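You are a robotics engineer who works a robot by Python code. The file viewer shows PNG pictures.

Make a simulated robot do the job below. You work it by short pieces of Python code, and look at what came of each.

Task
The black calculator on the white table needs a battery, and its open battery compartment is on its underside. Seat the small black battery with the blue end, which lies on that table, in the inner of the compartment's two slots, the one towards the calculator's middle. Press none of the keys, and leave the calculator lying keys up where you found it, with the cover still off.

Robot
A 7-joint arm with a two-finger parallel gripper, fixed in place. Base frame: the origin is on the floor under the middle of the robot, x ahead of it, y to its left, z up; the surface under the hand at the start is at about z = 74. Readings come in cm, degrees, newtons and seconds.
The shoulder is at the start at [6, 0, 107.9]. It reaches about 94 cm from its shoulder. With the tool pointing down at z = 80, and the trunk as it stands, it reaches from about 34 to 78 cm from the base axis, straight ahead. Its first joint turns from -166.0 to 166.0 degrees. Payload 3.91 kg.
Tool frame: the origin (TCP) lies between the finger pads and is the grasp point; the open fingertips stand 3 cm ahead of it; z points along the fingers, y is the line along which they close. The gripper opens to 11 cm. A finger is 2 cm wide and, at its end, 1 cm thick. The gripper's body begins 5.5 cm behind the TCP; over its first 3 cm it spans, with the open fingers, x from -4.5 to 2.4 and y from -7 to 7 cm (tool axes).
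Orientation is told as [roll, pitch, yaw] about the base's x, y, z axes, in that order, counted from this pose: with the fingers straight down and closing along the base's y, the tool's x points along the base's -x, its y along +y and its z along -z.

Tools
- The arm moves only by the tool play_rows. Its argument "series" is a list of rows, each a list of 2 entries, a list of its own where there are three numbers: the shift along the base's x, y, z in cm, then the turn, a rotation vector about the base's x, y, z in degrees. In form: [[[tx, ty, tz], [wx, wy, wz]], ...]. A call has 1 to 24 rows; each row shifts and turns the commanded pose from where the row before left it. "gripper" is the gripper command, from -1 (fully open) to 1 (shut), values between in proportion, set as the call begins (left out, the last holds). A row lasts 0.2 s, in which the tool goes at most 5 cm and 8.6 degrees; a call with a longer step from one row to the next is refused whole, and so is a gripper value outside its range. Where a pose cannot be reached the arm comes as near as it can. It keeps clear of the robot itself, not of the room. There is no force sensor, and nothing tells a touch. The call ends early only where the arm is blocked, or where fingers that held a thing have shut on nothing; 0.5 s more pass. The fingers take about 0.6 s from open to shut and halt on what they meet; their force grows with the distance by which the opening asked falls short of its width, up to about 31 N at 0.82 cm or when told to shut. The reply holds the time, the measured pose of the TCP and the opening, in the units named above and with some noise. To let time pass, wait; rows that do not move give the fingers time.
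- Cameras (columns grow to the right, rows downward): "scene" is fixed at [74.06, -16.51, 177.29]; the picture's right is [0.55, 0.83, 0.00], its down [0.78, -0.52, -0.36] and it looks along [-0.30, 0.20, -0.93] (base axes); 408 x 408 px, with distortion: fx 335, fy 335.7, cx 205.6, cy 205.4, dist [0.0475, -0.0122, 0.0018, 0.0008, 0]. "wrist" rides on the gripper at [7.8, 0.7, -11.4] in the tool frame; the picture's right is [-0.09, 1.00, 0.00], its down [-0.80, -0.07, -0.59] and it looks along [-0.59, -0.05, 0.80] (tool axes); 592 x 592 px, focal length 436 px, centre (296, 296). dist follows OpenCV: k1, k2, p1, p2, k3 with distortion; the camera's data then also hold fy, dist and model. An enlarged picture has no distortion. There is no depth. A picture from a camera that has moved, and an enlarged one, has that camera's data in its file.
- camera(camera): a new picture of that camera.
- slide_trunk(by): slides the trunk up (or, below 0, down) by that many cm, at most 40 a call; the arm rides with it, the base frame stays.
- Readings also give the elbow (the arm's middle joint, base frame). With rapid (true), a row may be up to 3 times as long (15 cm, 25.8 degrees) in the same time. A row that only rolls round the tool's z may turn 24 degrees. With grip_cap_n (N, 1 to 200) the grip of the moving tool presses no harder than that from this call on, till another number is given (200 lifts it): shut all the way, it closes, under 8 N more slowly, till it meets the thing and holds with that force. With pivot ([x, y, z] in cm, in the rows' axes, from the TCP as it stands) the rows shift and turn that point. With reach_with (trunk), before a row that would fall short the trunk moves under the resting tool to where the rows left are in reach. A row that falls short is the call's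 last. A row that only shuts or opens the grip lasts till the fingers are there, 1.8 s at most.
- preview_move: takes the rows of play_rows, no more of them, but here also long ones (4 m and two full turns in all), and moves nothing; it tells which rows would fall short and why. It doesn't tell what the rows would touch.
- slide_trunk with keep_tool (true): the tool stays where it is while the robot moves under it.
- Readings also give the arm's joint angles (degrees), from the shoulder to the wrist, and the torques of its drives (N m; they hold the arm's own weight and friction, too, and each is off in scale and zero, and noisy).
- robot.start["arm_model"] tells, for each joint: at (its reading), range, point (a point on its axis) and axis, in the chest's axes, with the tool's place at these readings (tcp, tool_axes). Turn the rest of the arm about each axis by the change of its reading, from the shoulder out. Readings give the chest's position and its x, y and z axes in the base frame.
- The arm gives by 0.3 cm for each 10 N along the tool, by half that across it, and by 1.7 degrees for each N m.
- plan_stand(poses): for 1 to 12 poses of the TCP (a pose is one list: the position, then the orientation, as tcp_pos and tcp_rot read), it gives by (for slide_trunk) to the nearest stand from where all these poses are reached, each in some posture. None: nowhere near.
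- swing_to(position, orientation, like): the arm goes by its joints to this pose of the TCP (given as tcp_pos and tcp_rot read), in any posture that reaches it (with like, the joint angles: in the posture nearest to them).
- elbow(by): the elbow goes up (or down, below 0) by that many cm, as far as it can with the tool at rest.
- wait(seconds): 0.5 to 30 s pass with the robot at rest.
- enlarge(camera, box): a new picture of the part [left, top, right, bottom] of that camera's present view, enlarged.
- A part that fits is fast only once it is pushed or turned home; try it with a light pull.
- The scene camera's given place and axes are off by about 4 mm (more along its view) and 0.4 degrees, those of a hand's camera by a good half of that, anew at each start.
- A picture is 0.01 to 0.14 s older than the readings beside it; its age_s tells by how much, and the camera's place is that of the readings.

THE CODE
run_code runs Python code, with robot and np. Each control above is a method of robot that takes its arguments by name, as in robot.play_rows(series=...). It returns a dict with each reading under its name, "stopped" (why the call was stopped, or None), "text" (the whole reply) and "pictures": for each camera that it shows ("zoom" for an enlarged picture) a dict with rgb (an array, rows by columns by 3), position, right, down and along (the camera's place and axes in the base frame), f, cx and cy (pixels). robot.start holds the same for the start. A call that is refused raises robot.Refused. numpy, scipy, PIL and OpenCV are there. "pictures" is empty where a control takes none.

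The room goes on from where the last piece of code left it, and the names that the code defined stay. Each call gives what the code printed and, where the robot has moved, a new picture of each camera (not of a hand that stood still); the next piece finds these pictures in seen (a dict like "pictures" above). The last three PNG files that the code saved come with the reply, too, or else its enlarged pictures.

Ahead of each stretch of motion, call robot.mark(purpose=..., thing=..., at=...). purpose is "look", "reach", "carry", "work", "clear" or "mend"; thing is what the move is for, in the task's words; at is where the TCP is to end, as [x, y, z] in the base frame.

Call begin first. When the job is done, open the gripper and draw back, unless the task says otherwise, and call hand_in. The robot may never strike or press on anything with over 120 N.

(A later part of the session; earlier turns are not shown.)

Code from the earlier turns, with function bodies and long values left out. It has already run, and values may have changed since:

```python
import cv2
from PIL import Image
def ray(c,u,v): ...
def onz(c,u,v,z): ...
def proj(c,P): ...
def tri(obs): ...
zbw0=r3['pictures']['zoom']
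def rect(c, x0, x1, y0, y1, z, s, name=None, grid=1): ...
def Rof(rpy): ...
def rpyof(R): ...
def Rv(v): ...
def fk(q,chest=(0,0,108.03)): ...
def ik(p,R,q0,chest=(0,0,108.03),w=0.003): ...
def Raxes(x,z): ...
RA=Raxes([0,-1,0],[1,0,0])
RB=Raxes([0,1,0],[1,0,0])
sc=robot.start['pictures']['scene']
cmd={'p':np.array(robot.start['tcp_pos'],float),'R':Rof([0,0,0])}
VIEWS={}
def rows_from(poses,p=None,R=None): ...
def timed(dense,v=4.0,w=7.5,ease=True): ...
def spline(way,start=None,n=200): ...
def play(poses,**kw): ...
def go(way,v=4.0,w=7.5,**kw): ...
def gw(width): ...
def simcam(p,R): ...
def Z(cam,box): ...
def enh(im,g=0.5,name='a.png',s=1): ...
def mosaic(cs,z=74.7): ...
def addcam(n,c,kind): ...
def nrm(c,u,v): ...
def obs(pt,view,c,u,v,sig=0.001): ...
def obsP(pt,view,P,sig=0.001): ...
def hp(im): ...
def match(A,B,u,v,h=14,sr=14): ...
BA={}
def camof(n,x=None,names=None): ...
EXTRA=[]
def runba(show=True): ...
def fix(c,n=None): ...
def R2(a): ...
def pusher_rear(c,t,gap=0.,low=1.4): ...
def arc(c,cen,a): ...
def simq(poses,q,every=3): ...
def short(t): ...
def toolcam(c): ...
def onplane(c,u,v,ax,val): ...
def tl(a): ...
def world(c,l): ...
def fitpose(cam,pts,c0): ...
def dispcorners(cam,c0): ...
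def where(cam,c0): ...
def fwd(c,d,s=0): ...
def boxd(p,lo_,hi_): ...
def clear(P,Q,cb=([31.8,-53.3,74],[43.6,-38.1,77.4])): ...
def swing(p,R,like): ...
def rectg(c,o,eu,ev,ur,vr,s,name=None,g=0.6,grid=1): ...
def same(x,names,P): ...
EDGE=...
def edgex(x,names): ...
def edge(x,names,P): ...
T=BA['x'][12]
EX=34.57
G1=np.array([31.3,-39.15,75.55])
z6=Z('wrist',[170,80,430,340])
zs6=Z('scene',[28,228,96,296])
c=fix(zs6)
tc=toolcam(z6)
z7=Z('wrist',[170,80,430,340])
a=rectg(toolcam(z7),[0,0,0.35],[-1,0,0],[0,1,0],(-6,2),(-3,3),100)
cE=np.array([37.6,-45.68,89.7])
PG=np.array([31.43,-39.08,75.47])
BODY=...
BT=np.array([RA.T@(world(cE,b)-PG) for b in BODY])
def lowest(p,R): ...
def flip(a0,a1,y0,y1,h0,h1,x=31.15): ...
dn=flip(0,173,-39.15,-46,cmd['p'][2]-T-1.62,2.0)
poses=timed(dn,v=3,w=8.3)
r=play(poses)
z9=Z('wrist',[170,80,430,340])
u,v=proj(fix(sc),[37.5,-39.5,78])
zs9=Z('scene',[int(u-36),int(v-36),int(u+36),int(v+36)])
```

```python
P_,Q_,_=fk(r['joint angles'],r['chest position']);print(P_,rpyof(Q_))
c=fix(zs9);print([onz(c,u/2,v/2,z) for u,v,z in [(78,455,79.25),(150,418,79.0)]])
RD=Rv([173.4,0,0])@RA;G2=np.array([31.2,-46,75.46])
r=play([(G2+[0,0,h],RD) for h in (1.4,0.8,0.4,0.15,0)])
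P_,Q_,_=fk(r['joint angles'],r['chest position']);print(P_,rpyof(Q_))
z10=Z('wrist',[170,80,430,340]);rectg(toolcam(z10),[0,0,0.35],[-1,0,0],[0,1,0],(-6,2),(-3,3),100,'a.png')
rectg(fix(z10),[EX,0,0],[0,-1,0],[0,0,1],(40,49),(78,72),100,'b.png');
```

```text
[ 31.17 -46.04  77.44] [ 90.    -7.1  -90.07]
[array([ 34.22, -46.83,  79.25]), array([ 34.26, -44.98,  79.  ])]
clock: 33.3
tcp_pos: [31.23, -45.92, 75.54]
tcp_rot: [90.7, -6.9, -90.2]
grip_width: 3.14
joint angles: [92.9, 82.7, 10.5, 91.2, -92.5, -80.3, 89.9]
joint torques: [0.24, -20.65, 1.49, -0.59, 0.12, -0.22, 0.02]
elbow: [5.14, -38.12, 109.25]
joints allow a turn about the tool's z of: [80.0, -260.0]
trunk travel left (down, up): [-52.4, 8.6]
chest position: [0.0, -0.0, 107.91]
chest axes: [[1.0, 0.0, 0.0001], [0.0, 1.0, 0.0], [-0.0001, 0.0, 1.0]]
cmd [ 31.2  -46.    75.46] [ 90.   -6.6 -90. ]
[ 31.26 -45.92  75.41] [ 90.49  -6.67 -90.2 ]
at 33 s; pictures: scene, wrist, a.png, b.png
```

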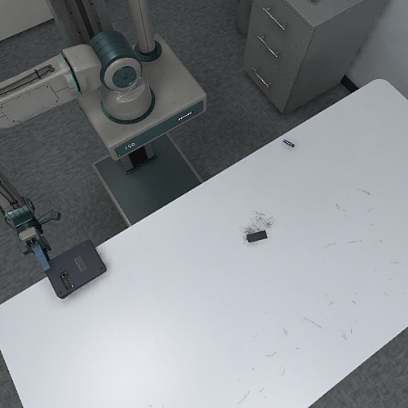

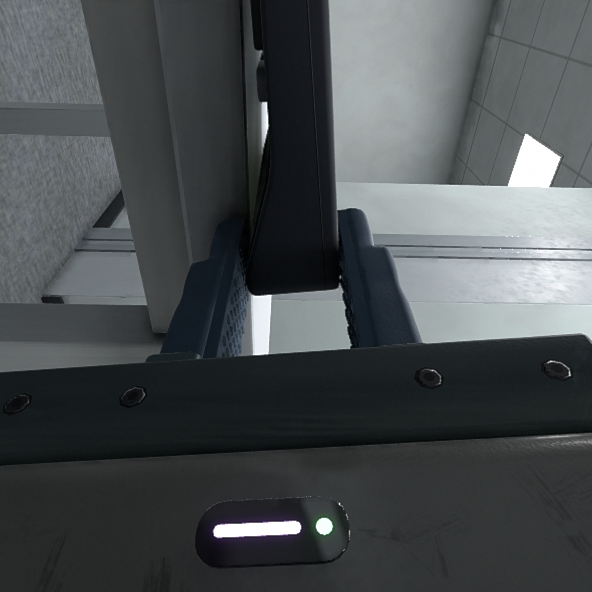

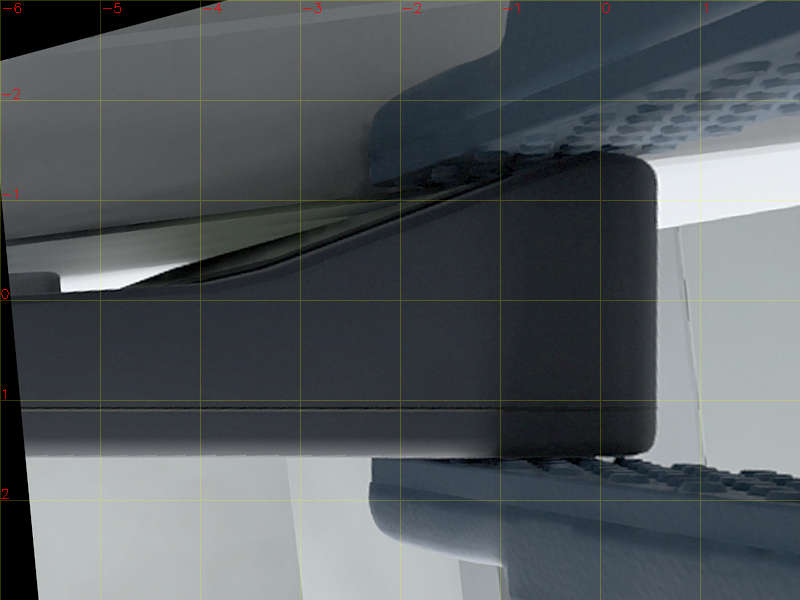

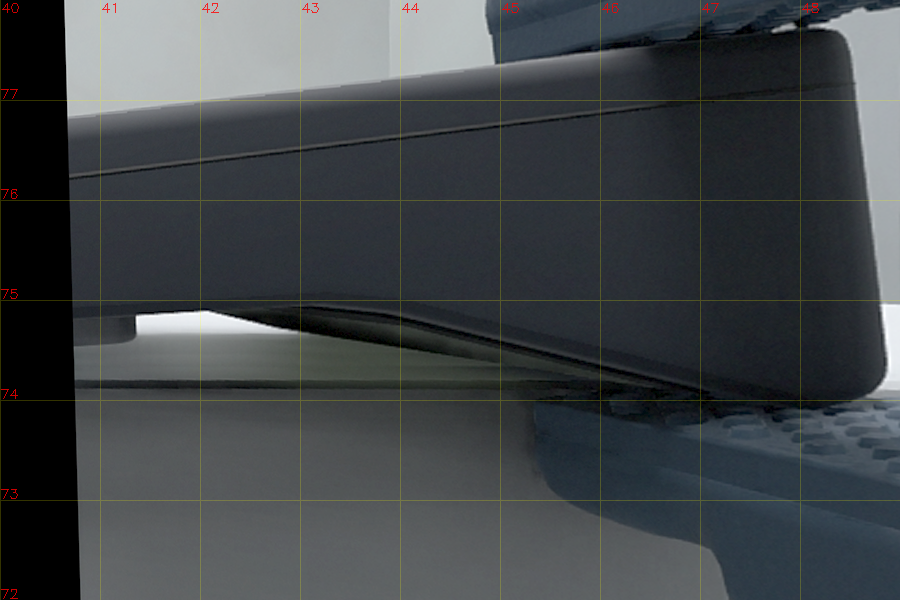

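```python
robot.mark(purpose='clear',thing='the black calculator',at=[26,-46,77])
r=play([(cmd['p']+[0,0,0.08],RD),(cmd['p']+[0,0,0.1],RD)],gripper=gw(5.0))
z11=Z('wrist',[170,80,430,340]);rectg(toolcam(z11),[0,0,0.35],[-1,0,0],[0,1,0],(-6,2),(-3,3),100,'a.png')
r=go([((26.3,-46,75.8),RD)],v=2)
VIEWS['w12']=robot.camera(camera='wrist')['pictures']['wrist'];z12=Z('wrist',[150,0,400,250]);VIEWS['w12z']=z12
rectg(fix(z12),[31.55,0,0],[0,-1,0],[0,0,1],(38,48),(78,72),100,'c.png');
u,v=proj(fix(sc),[37.5,-39.5,76.5]);zs12=Z('scene',[int(u-35),int(v-35),int(u+35),int(v+35)]);enh(zs12['rgb'],.7,'b.png',2)
```

```text
clock: 34.1
tcp_pos: [31.23, -45.93, 75.51]
tcp_rot: [90.2, -6.4, -90.0]
grip_width: 4.96
joint angles: [92.8, 82.4, 10.4, 91.4, -92.4, -80.0, 90.2]
joint torques: [0.86, -22.53, 1.82, -0.44, 0.26, -0.9, -0.06]
elbow: [4.87, -38.49, 109.0]
joints allow a turn about the tool's z of: [80.0, -260.0]
trunk travel left (down, up): [-52.4, 8.6]
chest position: [0.01, -0.02, 107.9]
chest axes: [[1.0, 0.0, 0.0], [0.0, 1.0, 0.0002], [0.0, -0.0002, 1.0]]
cmd [ 31.2  -46.    75.56] [ 90.   -6.6 -90. ]
clock: 35.4
tcp_pos: [26.28, -45.83, 75.73]
tcp_rot: [90.2, -6.4, -90.0]
grip_width: 4.96
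joint angles: [96.2, 81.5, 7.1, 92.4, -95.8, -83.7, 90.4]
joint torques: [0.66, -21.67, 1.97, -1.57, 0.16, -0.96, -0.03]
elbow: [2.16, -38.34, 110.03]
joints allow a turn about the tool's z of: [80.0, -290.0]
trunk travel left (down, up): [-52.4, 8.6]
chest position: [0.0, -0.01, 107.9]
chest axes: [[1.0, 0.0, 0.0001], [0.0, 1.0, 0.0001], [-0.0001, -0.0001, 1.0]]
cmd [ 26.3 -46.   75.8] [ 90.   -6.6 -90. ]
at 35 s; pictures: scene, wrist, a.png, c.png, b.png
```

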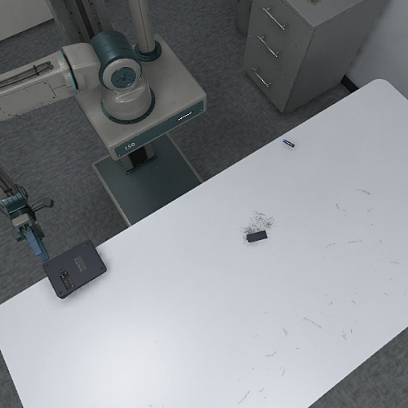

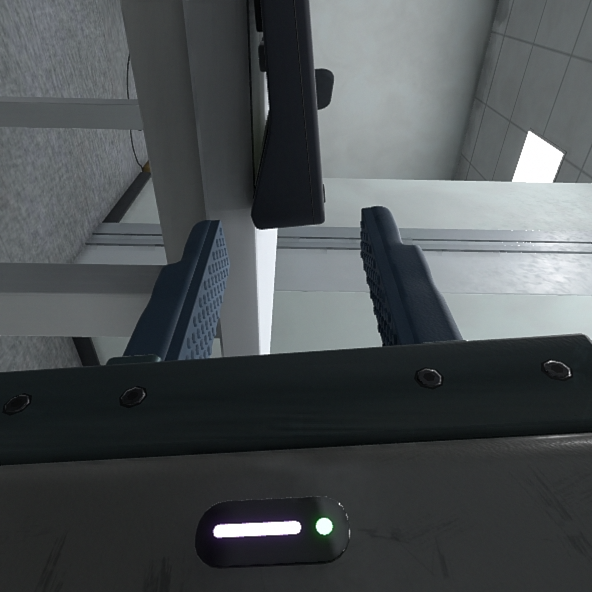

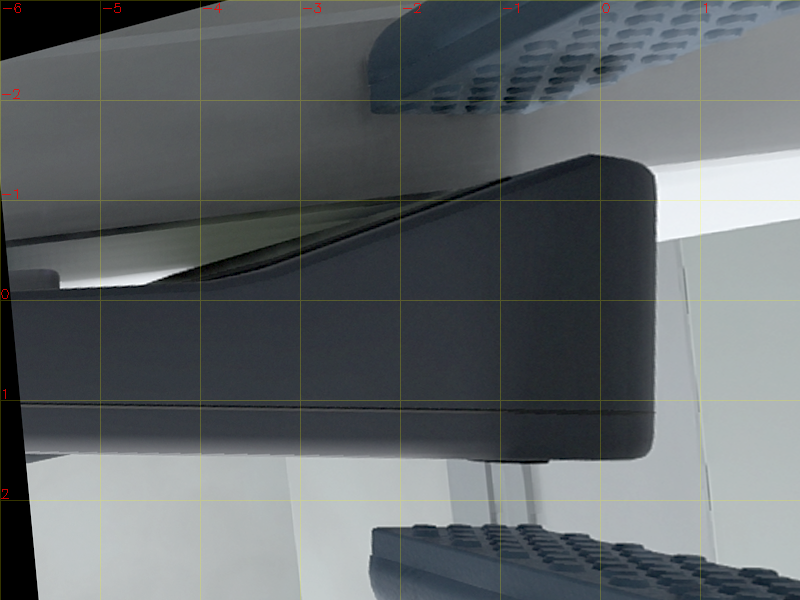

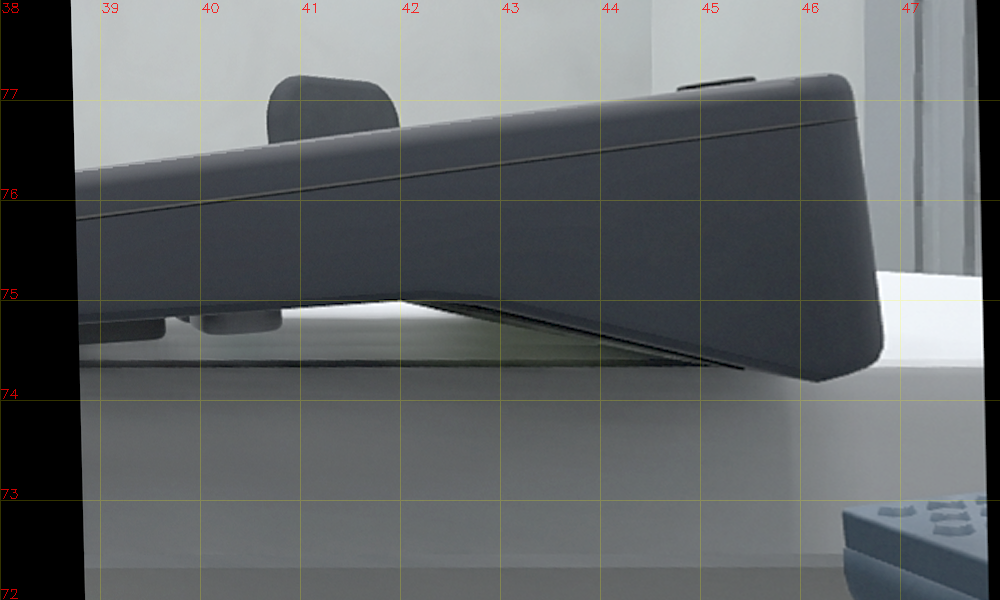

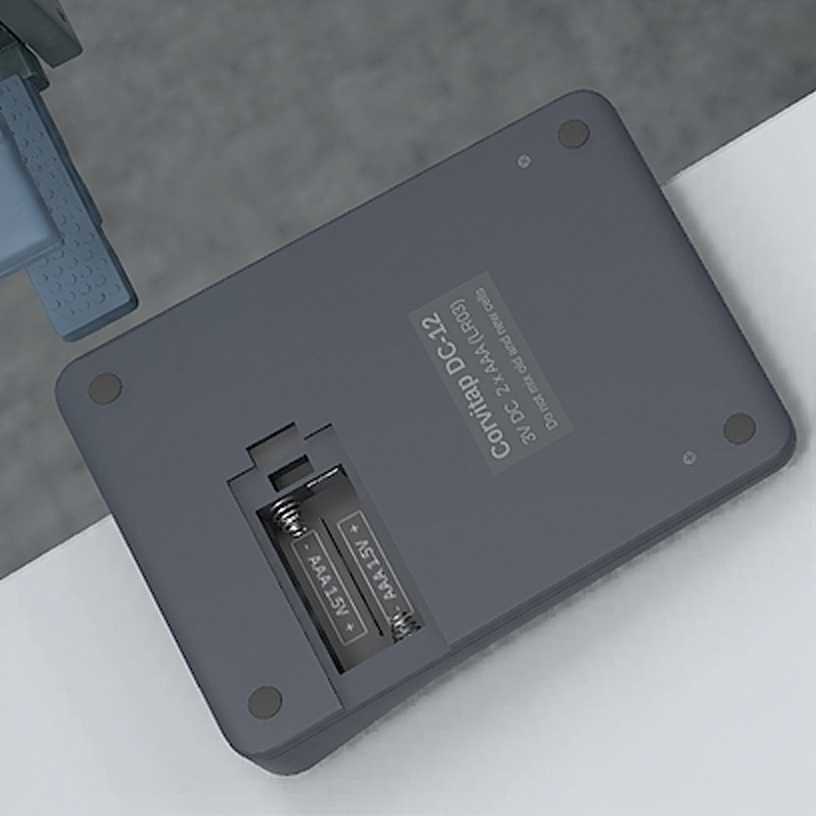

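```python
c=fix(z12);addcam('w12',VIEWS['w12'],'w')
for y,z in [(-39,74.37),(-43,74.38),(-47.4,74.38)]:
    EDGE.append(('w12',nrm(z12,*proj(c,[31.55,y,z]))))
FAR=[('w12',nrm(z12,*proj(c,[31.55,-47,75.27]))),('w5',nrm(VIEWS['w5'],331,250)),('w5',nrm(VIEWS['w5'],336,345)),('w2',nrm(VIEWS['w2'],300,343.5))]
def edge(x,names,P):
    o=edgex(x,names);ex=o[:4].mean();e=list((o[:5]-ex)/np.array([.05,.05,.07,.07,.1]))
    for n,uv in EDGE[5:]:
        p,M=camof(n,x,names);d=M@np.r_[uv,1];q=np.array([ex+.04-p[0],x[12]-.03-p[2]]);dd=d[[0,2]]/np.linalg.norm(d[[0,2]]);e.append((q[0]*dd[1]-q[1]*dd[0])/0.05)
    return np.array(e)
# finger pad symmetry fixes the wrist camera sideways
zf=Z('wrist',[190,190,290,290]);zg=Z('wrist',[330,190,430,290]);enh(np.hstack([zf['rgb'],zg['rgb']]),.7,'c.png')
EXTRA[:]=[same,edge];runba(False);T=BA['x'][12];print(edgex(BA['x'],BA['names']))
SL=np.radians(7.3);EU=np.array([0,np.cos(SL),-np.sin(SL)]);NU=np.array([0,np.sin(SL),np.cos(SL)])
O=np.array([0,-43,T+2.80])
zs13=Z('scene',[54,266,80,292])
a=rectg(fix(zs12),O,EU,[1,0,0],(-4.5,12.5),(30.5,44.5),60,'a.png')
a=rectg(fix(zs13),O-0.15*NU,EU,[1,0,0],(-2,2.5),(36,44),110);b=rectg(fix(zs13),O-0.7*NU,EU,[1,0,0],(-2,2.5),(36,44),110);c_=rectg(fix(zs13),O-1.25*NU,EU,[1,0,0],(-2,2.5),(36,44),110);Image.fromarray(np.hstack([a,b,c_])).save('b.png')
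```

```text
T 73.97 +- 0.07 scene [ 0.22 -0.42  0.08  0.02 -0.25  0.25] mount [ 0.1   0.05  0.02 -0.29  0.01  0.02] rms 0.37033783986250024
[34.56 34.58 34.59 34.66 34.63 34.48 34.48 34.29 34.4  34.38]
at 35 s; pictures: c.png, a.png, b.png
```

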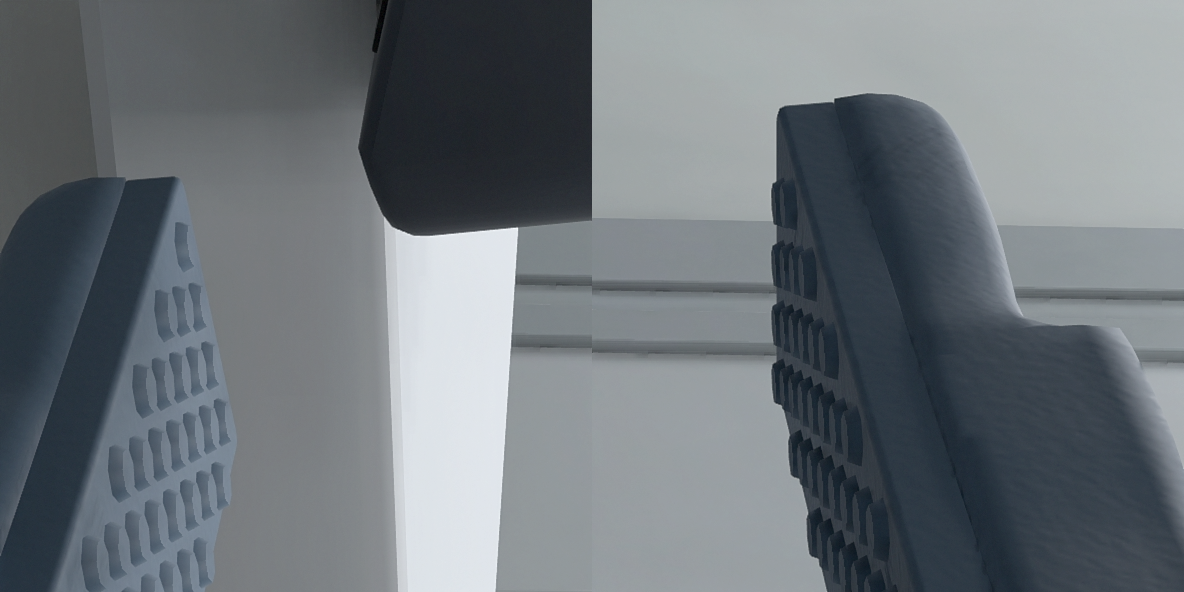

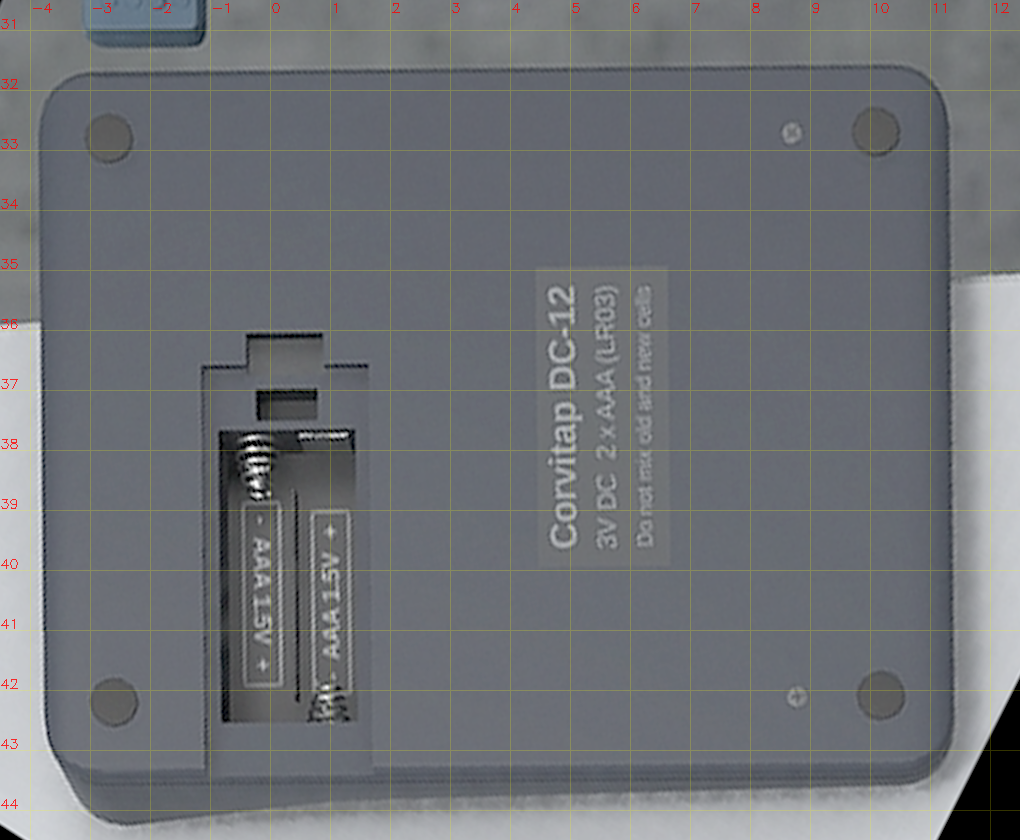

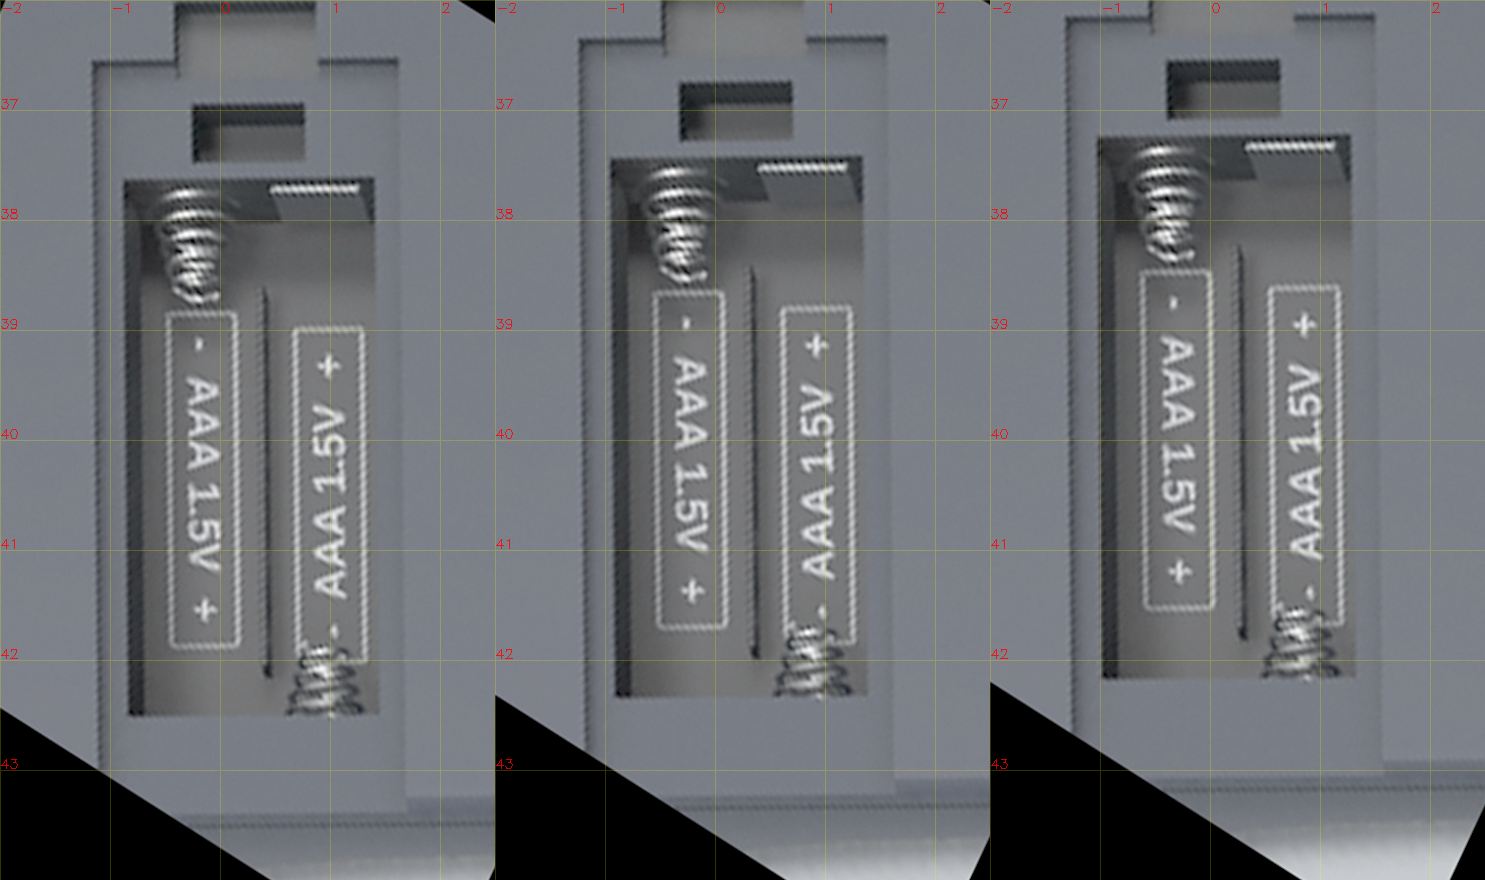

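```python
zb=Z('scene',[274,129,304,159]);VIEWS['sb']=zb
a=rect(fix(zb),35,43,38.5,45.5,T+0.525,90);b=rect(fix(zbw0,'w0'),35,43,38.5,45.5,T+0.525,90);Image.fromarray(np.hstack([a,b])).save('a.png')
print(BA['P']['b+'],BA['P']['b-'])
CB=([31.5,-47.2,74],[43.5,-31.5,77.3])
q0=np.array(r['joint angles'])
for S_,ty in [([27,-45,84],10),([27,-44,87],15),([28,-44,90],20)]:
    Rl=Rv([0,ty,0])@RB;q1,e=ik(np.array(S_,float),Rl,q0)
    for tgt in ([34,40,86],[33.5,39.8,89]):
        q2,e=ik(np.array(tgt),Rof([0,-19,21]),np.array([-50,30,0,125,0,15,30.]))
        tr=[fk(q1+(q2-q1)*a)[:2] for a in np.linspace(0,1,21)]
        print(S_,q1.round(),tgt,q2.round(),round(e,2),[round(clear(*t,CB),1) for t in tr[::2]]);print([t[0].round().tolist() for t in tr[::4]])
```

```text
[37.02 41.14 74.96] [40.56 42.5  75.07]
[27, -45, 84] [ 93.  64.   5. 107. -93. -76.  99.] [34, 40, 86] [-76.  39. -20. 119.  -0.   9.  41.] 0.0 [np.float64(2.9), np.float64(0.0), np.float64(0.1), np.float64(1.3), np.float64(1.5), np.float64(2.1), np.float64(3.2), np.float64(4.6), np.float64(6.0), np.float64(7.5), np.float64(8.8)]
[[27.0, -45.0, 84.0], [47.0, -36.0, 81.0], [60.0, -18.0, 81.0], [63.0, 4.0, 82.0], [54.0, 25.0, 84.0], [34.0, 40.0, 86.0]]
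[27, -45, 84] [ 93.  64.   5. 107. -93. -76.  99.] [33.5, 39.8, 89] [-77.  35. -21. 120.  -3.  12.  44.] 0.0 [np.float64(2.9), np.float64(0.0), np.float64(0.7), np.float64(2.1), np.float64(2.6), np.float64(3.7), np.float64(5.2), np.float64(6.9), np.float64(8.6), np.float64(10.3), np.float64(11.8)]
[[27.0, -45.0, 84.0], [47.0, -36.0, 82.0], [60.0, -18.0, 82.0], [63.0, 4.0, 84.0], [54.0, 25.0, 86.0], [34.0, 40.0, 89.0]]
[27, -44, 87] [ 92.  56.   4. 113. -93. -72. 101.] [34, 40, 86] [-76.  39. -20. 119.  -0.   9.  41.] 0.0 [np.float64(5.3), np.float64(2.6), np.float64(2.9), np.float64(4.0), np.float64(3.9), np.float64(4.2), np.float64(4.9), np.float64(5.8), np.float64(6.8), np.float64(7.8), np.float64(8.8)]
[[27.0, -44.0, 87.0], [46.0, -35.0, 84.0], [59.0, -18.0, 83.0], [62.0, 4.0, 83.0], [53.0, 25.0, 85.0], [34.0, 40.0, 86.0]]
[27, -44, 87] [ 92.  56.   4. 113. -93. -72. 101.] [33.5, 39.8, 89] [-77.  35. -21. 120.  -3.  12.  44.] 0.0 [np.float64(5.3), np.float64(2.8), np.float64(3.4), np.float64(4.8), np.float64(5.0), np.float64(5.8), np.float64(6.8), np.float64(8.1), np.float64(9.4), np.float64(10.6), np.float64(11.8)]
[[27.0, -44.0, 87.0], [46.0, -35.0, 85.0], [59.0, -18.0, 84.0], [62.0, 4.0, 85.0], [53.0, 25.0, 87.0], [34.0, 40.0, 89.0]]
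[28, -44, 90] [ 89.  50.   3. 115. -93. -67. 106.] [34, 40, 86] [-76.  39. -20. 119.  -0.   9.  41.] 0.0 [np.float64(7.7), np.float64(5.7), np.float64(5.6), np.float64(6.9), np.float64(6.5), np.float64(6.5), np.float64(6.7), np.float64(7.1), np.float64(7.7), np.float64(8.2), np.float64(8.8)]
[[28.0, -44.0, 90.0], [47.0, -35.0, 87.0], [59.0, -18.0, 86.0], [62.0, 4.0, 85.0], [53.0, 25.0, 85.0], [34.0, 40.0, 86.0]]
[28, -44, 90] [ 89.  50.   3. 115. -93. -67. 106.] [33.5, 39.8, 89] [-77.  35. -21. 120.  -3.  12.  44.] 0.0 [np.float64(7.7), np.float64(5.9), np.float64(5.9), np.float64(7.7), np.float64(7.7), np.float64(8.0), np.float64(8.6), np.float64(9.4), np.float64(10.2), np.float64(11.0), np.float64(11.8)]
[[28.0, -44.0, 90.0], [47.0, -35.0, 88.0], [59.0, -18.0, 87.0], [62.0, 4.0, 87.0], [53.0, 25.0, 88.0], [34.0, 40.0, 89.0]]
at 35 s; pictures: a.png
```

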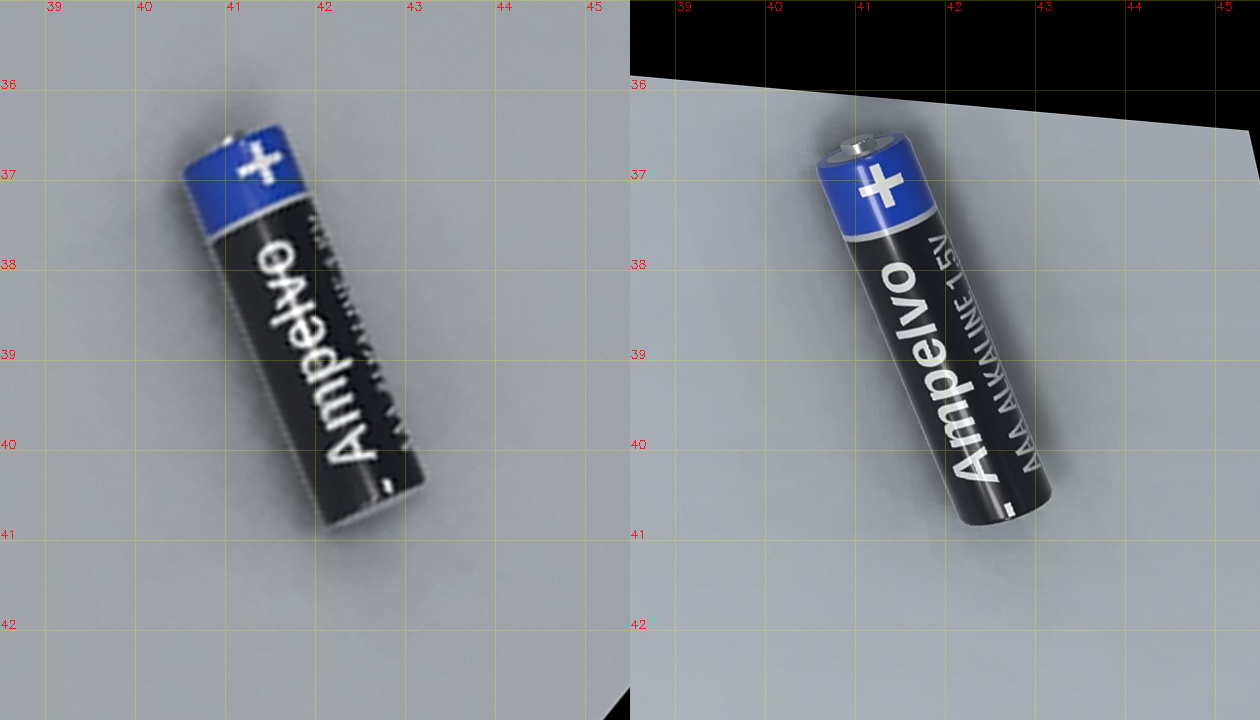

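```python
Bp=np.array([36.68,41.08,T+0.525]);Byaw=21.6
RG=Rof([0,-19,Byaw]);GB=Bp-RG@[0.6,0,2.49];print(GB)
robot.mark(purpose='reach',thing='the small black battery with the blue end',at=GB.round(1).tolist())
r=go([((26.5,-45.5,82),Rv([0,7,0])@RB),((28,-44,90),Rv([0,20,0])@RB)],gripper=gw(3.0))
q1=np.array(r['joint angles']);tgt=GB+[-1.5,-0.6,7.5]
q2,e=ik(tgt,RG,np.array([-55,35,5,122,-30,15,60.]));tr=[fk(q1+(q2-q1)*a)[:2] for a in np.linspace(0,1,31)]
cl=min(clear(*t,CB) for t in tr);print(q2,e,cl)
if cl>4:
    r=swing(tgt,RG,q2)
    VIEWS['w13']=robot.camera(camera='wrist')['pictures']['wrist']
```

```text
[36.45 40.99 77.05]
clock: 36.9
tcp_pos: [28.39, -43.91, 90.12]
tcp_rot: [70.1, 0.0, -90.2]
grip_width: 2.97
joint angles: [89.1, 49.5, 3.6, 115.7, -92.7, -67.3, 105.8]
joint torques: [1.38, -19.19, 0.81, -3.06, 0.21, -0.99, -0.09]
elbow: [6.88, -31.23, 129.83]
joints allow a turn about the tool's z of: [60.0, -280.0]
trunk travel left (down, up): [-52.4, 8.6]
chest position: [0.0, -0.02, 107.86]
chest axes: [[1.0, 0.0001, 0.0001], [-0.0001, 1.0, 0.0002], [-0.0001, -0.0002, 1.0]]
cmd [ 28. -44.  90.] [ 70.   0. -90.]
[-68.39  40.51 -11.31 117.43 -30.48   8.97  68.68] 0.001564921288032204 4.662982502707049
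clock: 43.0
tcp_pos: [34.96, 40.51, 84.55]
tcp_rot: [-0.2, -19.1, 21.3]
grip_width: 2.97
joint angles: [-69.9, 40.7, -12.9, 117.4, -26.6, 8.7, 65.6]
joint torques: [1.76, -18.34, -2.03, -3.41, 0.02, -0.01, -0.12]
elbow: [16.35, 25.43, 134.24]
trunk travel left (down, up): [-52.4, 8.6]
chest position: [0.01, -0.03, 108.0]
chest axes: [[1.0, 0.0, -0.0001], [0.0, 1.0, -0.0003], [0.0001, 0.0003, 1.0]]
at 43 s; pictures: scene, wrist
```

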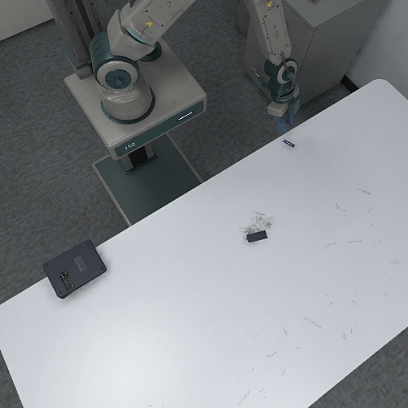

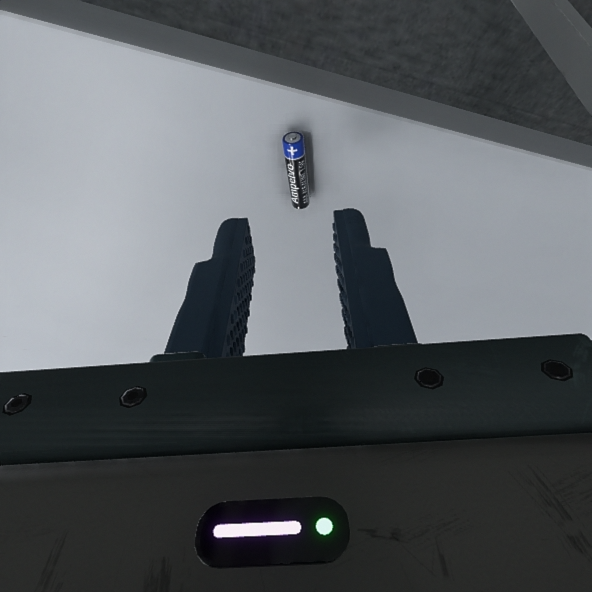

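```python
z13=Z('wrist',[246,120,346,220]);VIEWS['w13z']=z13
RB_,LB=0.52,4.33
def batpts(cam,Pp,ax):
    ax=ax/np.linalg.norm(ax);v=cam['position']-Pp;vp=v-ax*(v@ax);D=np.linalg.norm(vp);e1=vp/D;e2=np.cross(ax,e1);a=np.arccos(RB_/D)
    cir=lambda s,rad,an:[Pp+ax*s+rad*(np.cos(t)*e1+np.sin(t)*e2) for t in an]
    return dict(l=[cir(s,RB_,[a])[0] for s in np.linspace(.1,LB-.1,25)],r=[cir(s,RB_,[-a])[0] for s in np.linspace(.1,LB-.1,25)],p=cir(0.02,RB_-.01,np.linspace(0,2*np.pi,40)),m=cir(LB-.02,RB_-.01,np.linspace(-a,a,20)),n=cir(-0.11,0.17,np.linspace(0,2*np.pi,16)),ring=cir(0.9,RB_,np.linspace(-a,a,20)))
def overlay(cam,pts,name=None,s=2,g=.7):
    im=cv2.resize((255*(cam['rgb']/255.)**g).astype('u1'),None,fx=s,fy=s,interpolation=cv2.INTER_CUBIC)
    for P in pts:
        u,v=(proj(cam,P)+.5)*s-.5
        if abs(u)<1e4 and abs(v)<1e4:cv2.circle(im,(int(round(u)),int(round(v))),1,(255,40,0),-1)
    if name:Image.fromarray(im).save(name)
    return im
flat=lambda d:[p for v in d.values() for p in v]
c=fix(z13);ax=np.r_[R2(Byaw)@[1,0],0]
overlay(c,flat(batpts(c,Bp,ax)),'a.png');print(fk(r['joint angles'],r['chest position'])[0],cmd['p'])
```

```text
[34.93 40.42 84.54] [34.95 40.39 84.55]
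at 43 s; pictures: a.png
```

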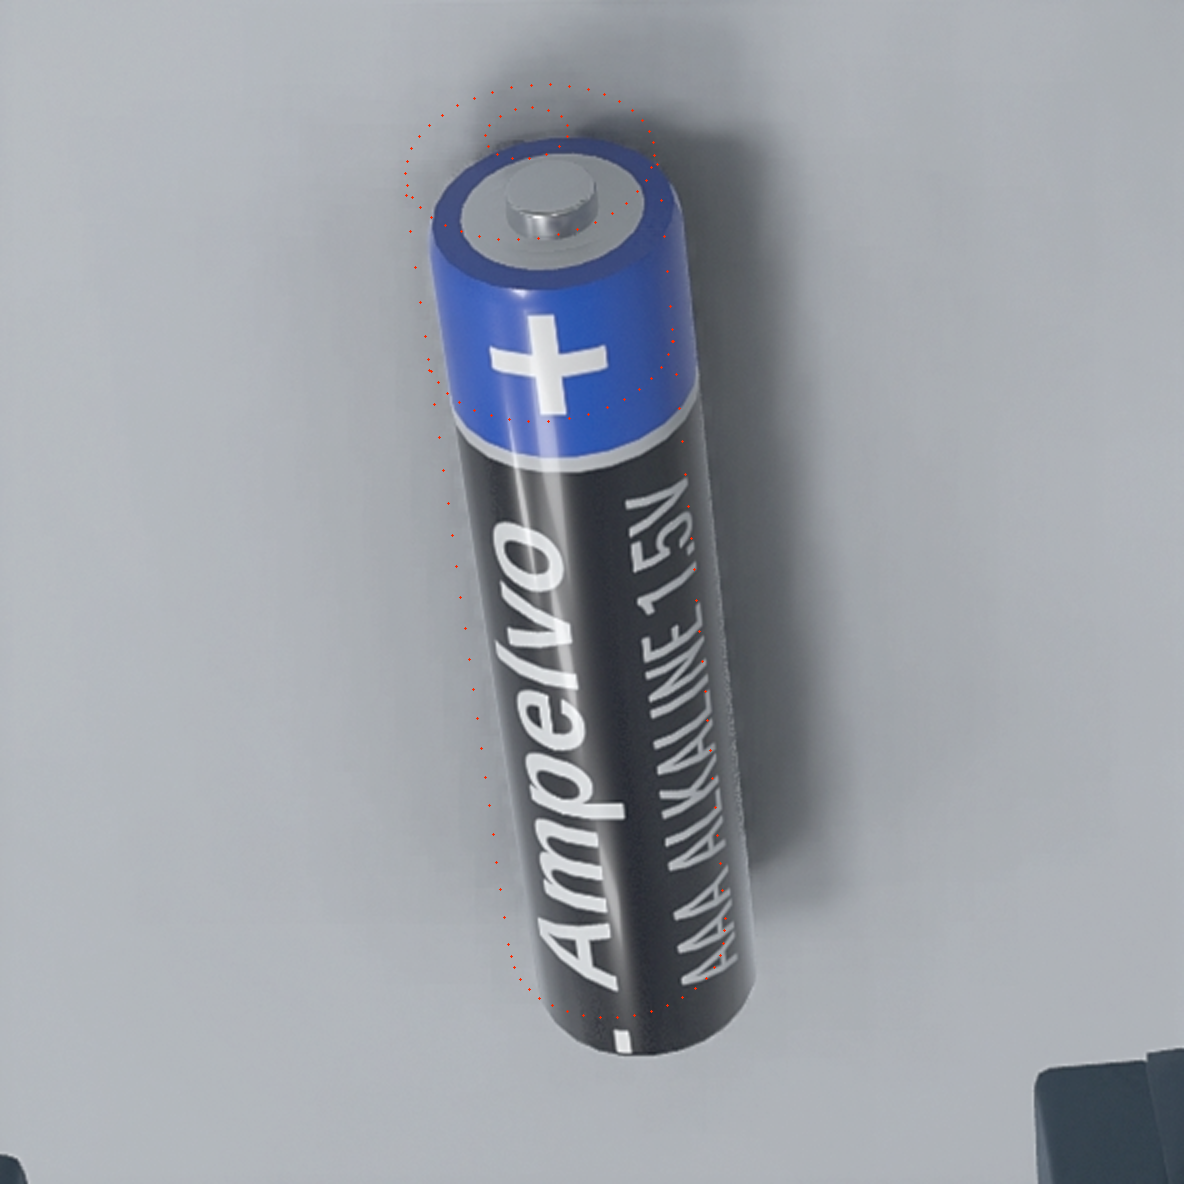

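```python
addcam('w13',VIEWS['w13'],'w')
obs('b+','w13',z13,548/2,364/2);obs('b-','w13',z13,622/2,1041/2)
obs('nub','w13',z13,551/2,186/2);obs('nub','w0',zbw0,260.5,43)
EDGE+= [('w13',nrm(VIEWS['w13'],2,11)),('w13',nrm(VIEWS['w13'],590,169))]
runba(False);T=BA['x'][12];print(BA['x'][-0+13:13+6*len(BA['names'])].reshape(-1,6)[-1],[BA['P'][k] for k in ('b+','b-','nub')],edgex(BA['x'],BA['names']))
c=fix(z13,'w13');Bp=onz(c,552/2,212/2,T+0.52);print(Bp)
GB=Bp-RG@[0.6,0,2.49];print(GB)
r=go([(GB+[-0.1,-0.04,1.3],RG)],v=2,gripper=gw(2.4))
VIEWS['w14']=robot.camera(camera='wrist')['pictures']['wrist'];print(fk(r['joint angles'],r['chest position'])[0])
z14=Z('wrist',[210,165,380,335]);c=fix(z14);overlay(c,flat(batpts(c,Bp,ax)),'a.png')
zs14=Z('scene',[270,122,304,156]);c=fix(zs14);Rm=Rof(r['tcp_rot']);Pm=np.array(r['tcp_pos'])
def fingerpts(P,R,w): return [P+R@[x,sy*(w/2+t),z] for sy in(-1,1) for t in (0,0.3) for x,z in [(a,2.97) for a in np.linspace(-.95,.95,9)]+[(sx*.95,b) for sx in(-1,1) for b in np.linspace(1,2.97,9)]]
overlay(c,flat(batpts(c,Bp,ax))+fingerpts(Pm,Rm,r['grip_width']),'b.png');
```

```text
T 73.97 +- 0.07 scene [ 0.24 -0.49  0.16  0.06 -0.25  0.25] mount [ 0.12  0.05  0.01 -0.31  0.02  0.02] rms 0.36414894289389016
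[-0.1  -0.09 -0.08 -0.05  0.04  0.03] [array([37.01, 41.18, 75.09]), array([40.56, 42.58, 75.08]), array([36.54, 41.07, 74.59])] [34.56 34.58 34.59 34.66 34.62 34.46 34.47 34.28 34.4  34.38 34.62 34.64]
[36.72 41.13 74.49]
[36.5  41.04 77.04]
clock: 44.4
tcp_pos: [36.32, 40.86, 78.24]
tcp_rot: [-0.3, -19.0, 21.9]
grip_width: 2.37
joint angles: [-69.8, 50.4, -14.5, 113.2, -25.9, 2.8, 65.8]
joint torques: [0.9, -19.73, -3.19, -2.62, 0.11, -0.05, -0.08]
elbow: [17.94, 29.23, 129.18]
joints allow a turn about the tool's z of: [200.0, -290.0]
trunk travel left (down, up): [-52.4, 8.6]
chest position: [-0.0, -0.02, 108.0]
chest axes: [[1.0, 0.0, 0.0], [0.0, 1.0, -0.0003], [0.0, 0.0003, 1.0]]
cmd [36.4  41.   78.34] [  0.  -19.   21.6]
[36.42 40.89 78.38]
at 44 s; pictures: scene, wrist, a.png, b.png
```

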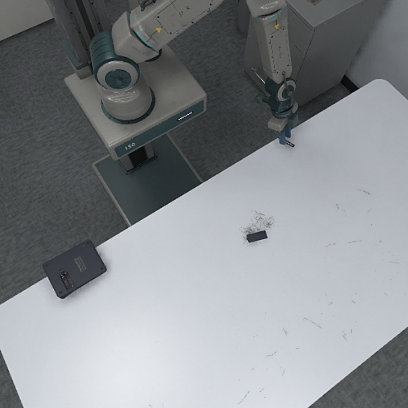

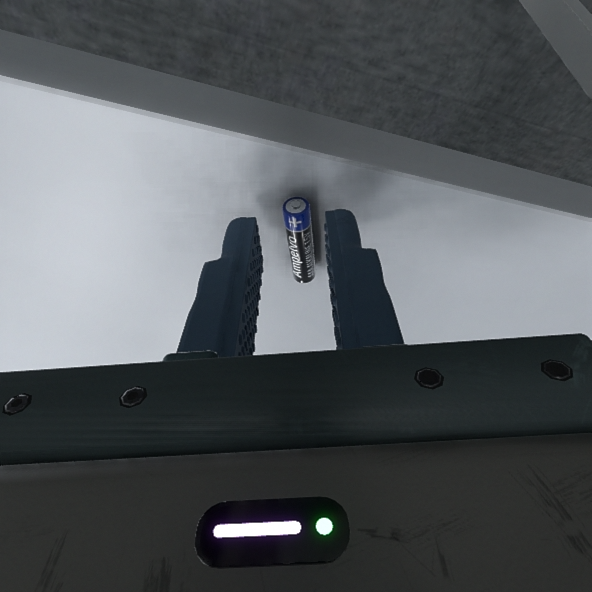

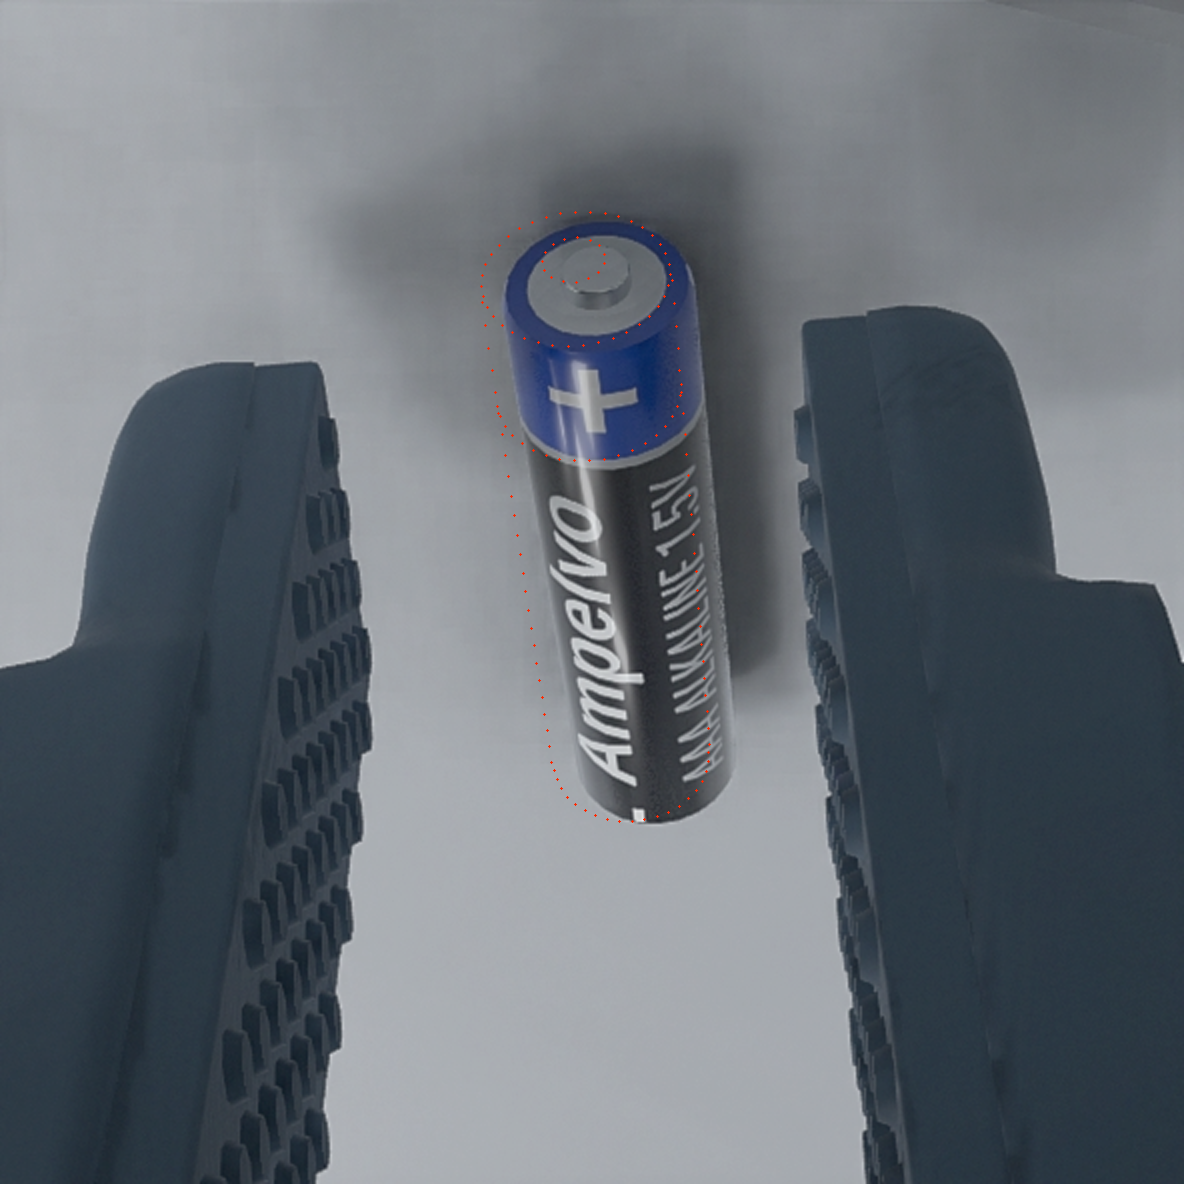

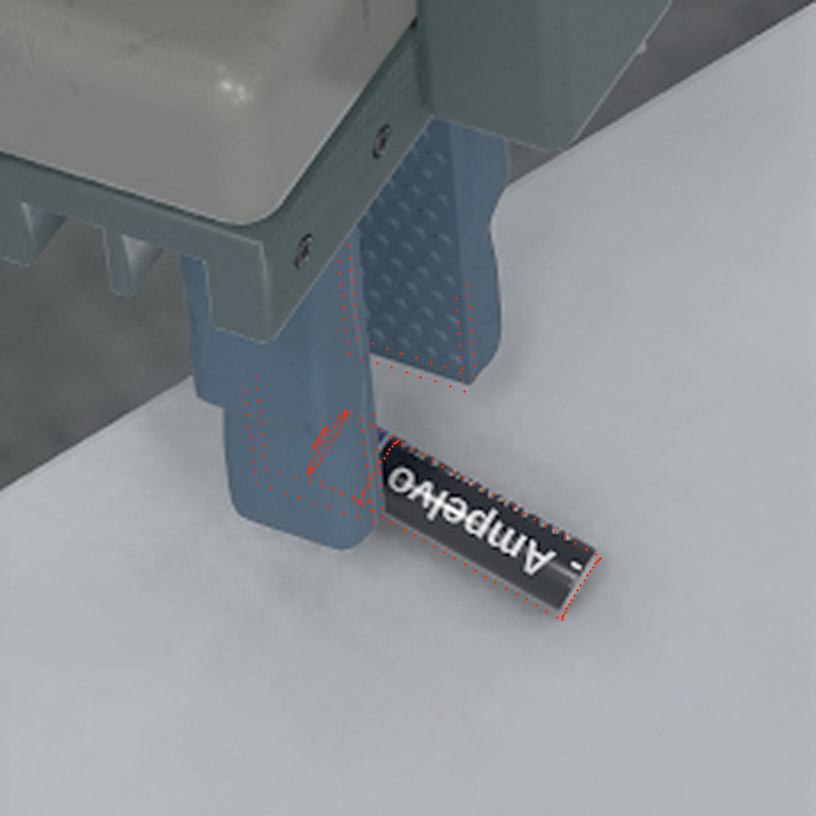

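```python
tc=toolcam(z14);print([onplane(tc,u/2,v/2,0,0.95) for u,v in [(318,362),(803,321)]])
p,d=ray(tc,597/2,286/2);axt=RG.T@ax
s_rel=(Bp-Pm)@ax-0.04
Bt=p+d*(s_rel-p@axt)/(d@axt);print('battery plus end in tool',Bt,RG.T@(Bp-cmd['p']))
dl=RG@(Bt-[0.6,0,2.46]);print(dl)
tg=cmd['p']+dl
r=play([(cmd['p']+dl*a,RG) for a in (0.45,0.85,1)])
z15=Z('wrist',[210,165,380,335]);overlay(toolcam(z15),flat(batpts(toolcam(z15),np.array([0.6,0,2.46]),axt)),'a.png');print(fk(r['joint angles'],r['chest position'])[0])
```

```text
[array([ 0.95, -1.28,  3.06]), array([0.95, 1.25, 3.04])]
battery plus end in tool [0.87 0.18 3.86] [0.92 0.   3.75]
[ 0.12  0.24 -1.41]
clock: 45.1
tcp_pos: [36.39, 41.18, 77.18]
tcp_rot: [-0.3, -19.1, 21.9]
grip_width: 2.32
joint angles: [-70.2, 52.5, -14.8, 112.0, -25.4, 2.0, 66.0]
joint torques: [1.41, -17.04, -1.84, -2.85, -0.03, -0.37, -0.06]
elbow: [17.85, 30.28, 128.53]
joints allow a turn about the tool's z of: [210.0, -290.0]
trunk travel left (down, up): [-52.4, 8.6]
chest position: [-0.1, -0.06, 108.19]
chest axes: [[1.0, -0.0001, 0.0005], [0.0001, 1.0, 0.0005], [-0.0005, -0.0005, 1.0]]
cmd [36.52 41.24 76.94] [  0.  -19.   21.6]
[36.37 41.15 77.26]
at 45 s; pictures: scene, wrist, a.png
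```

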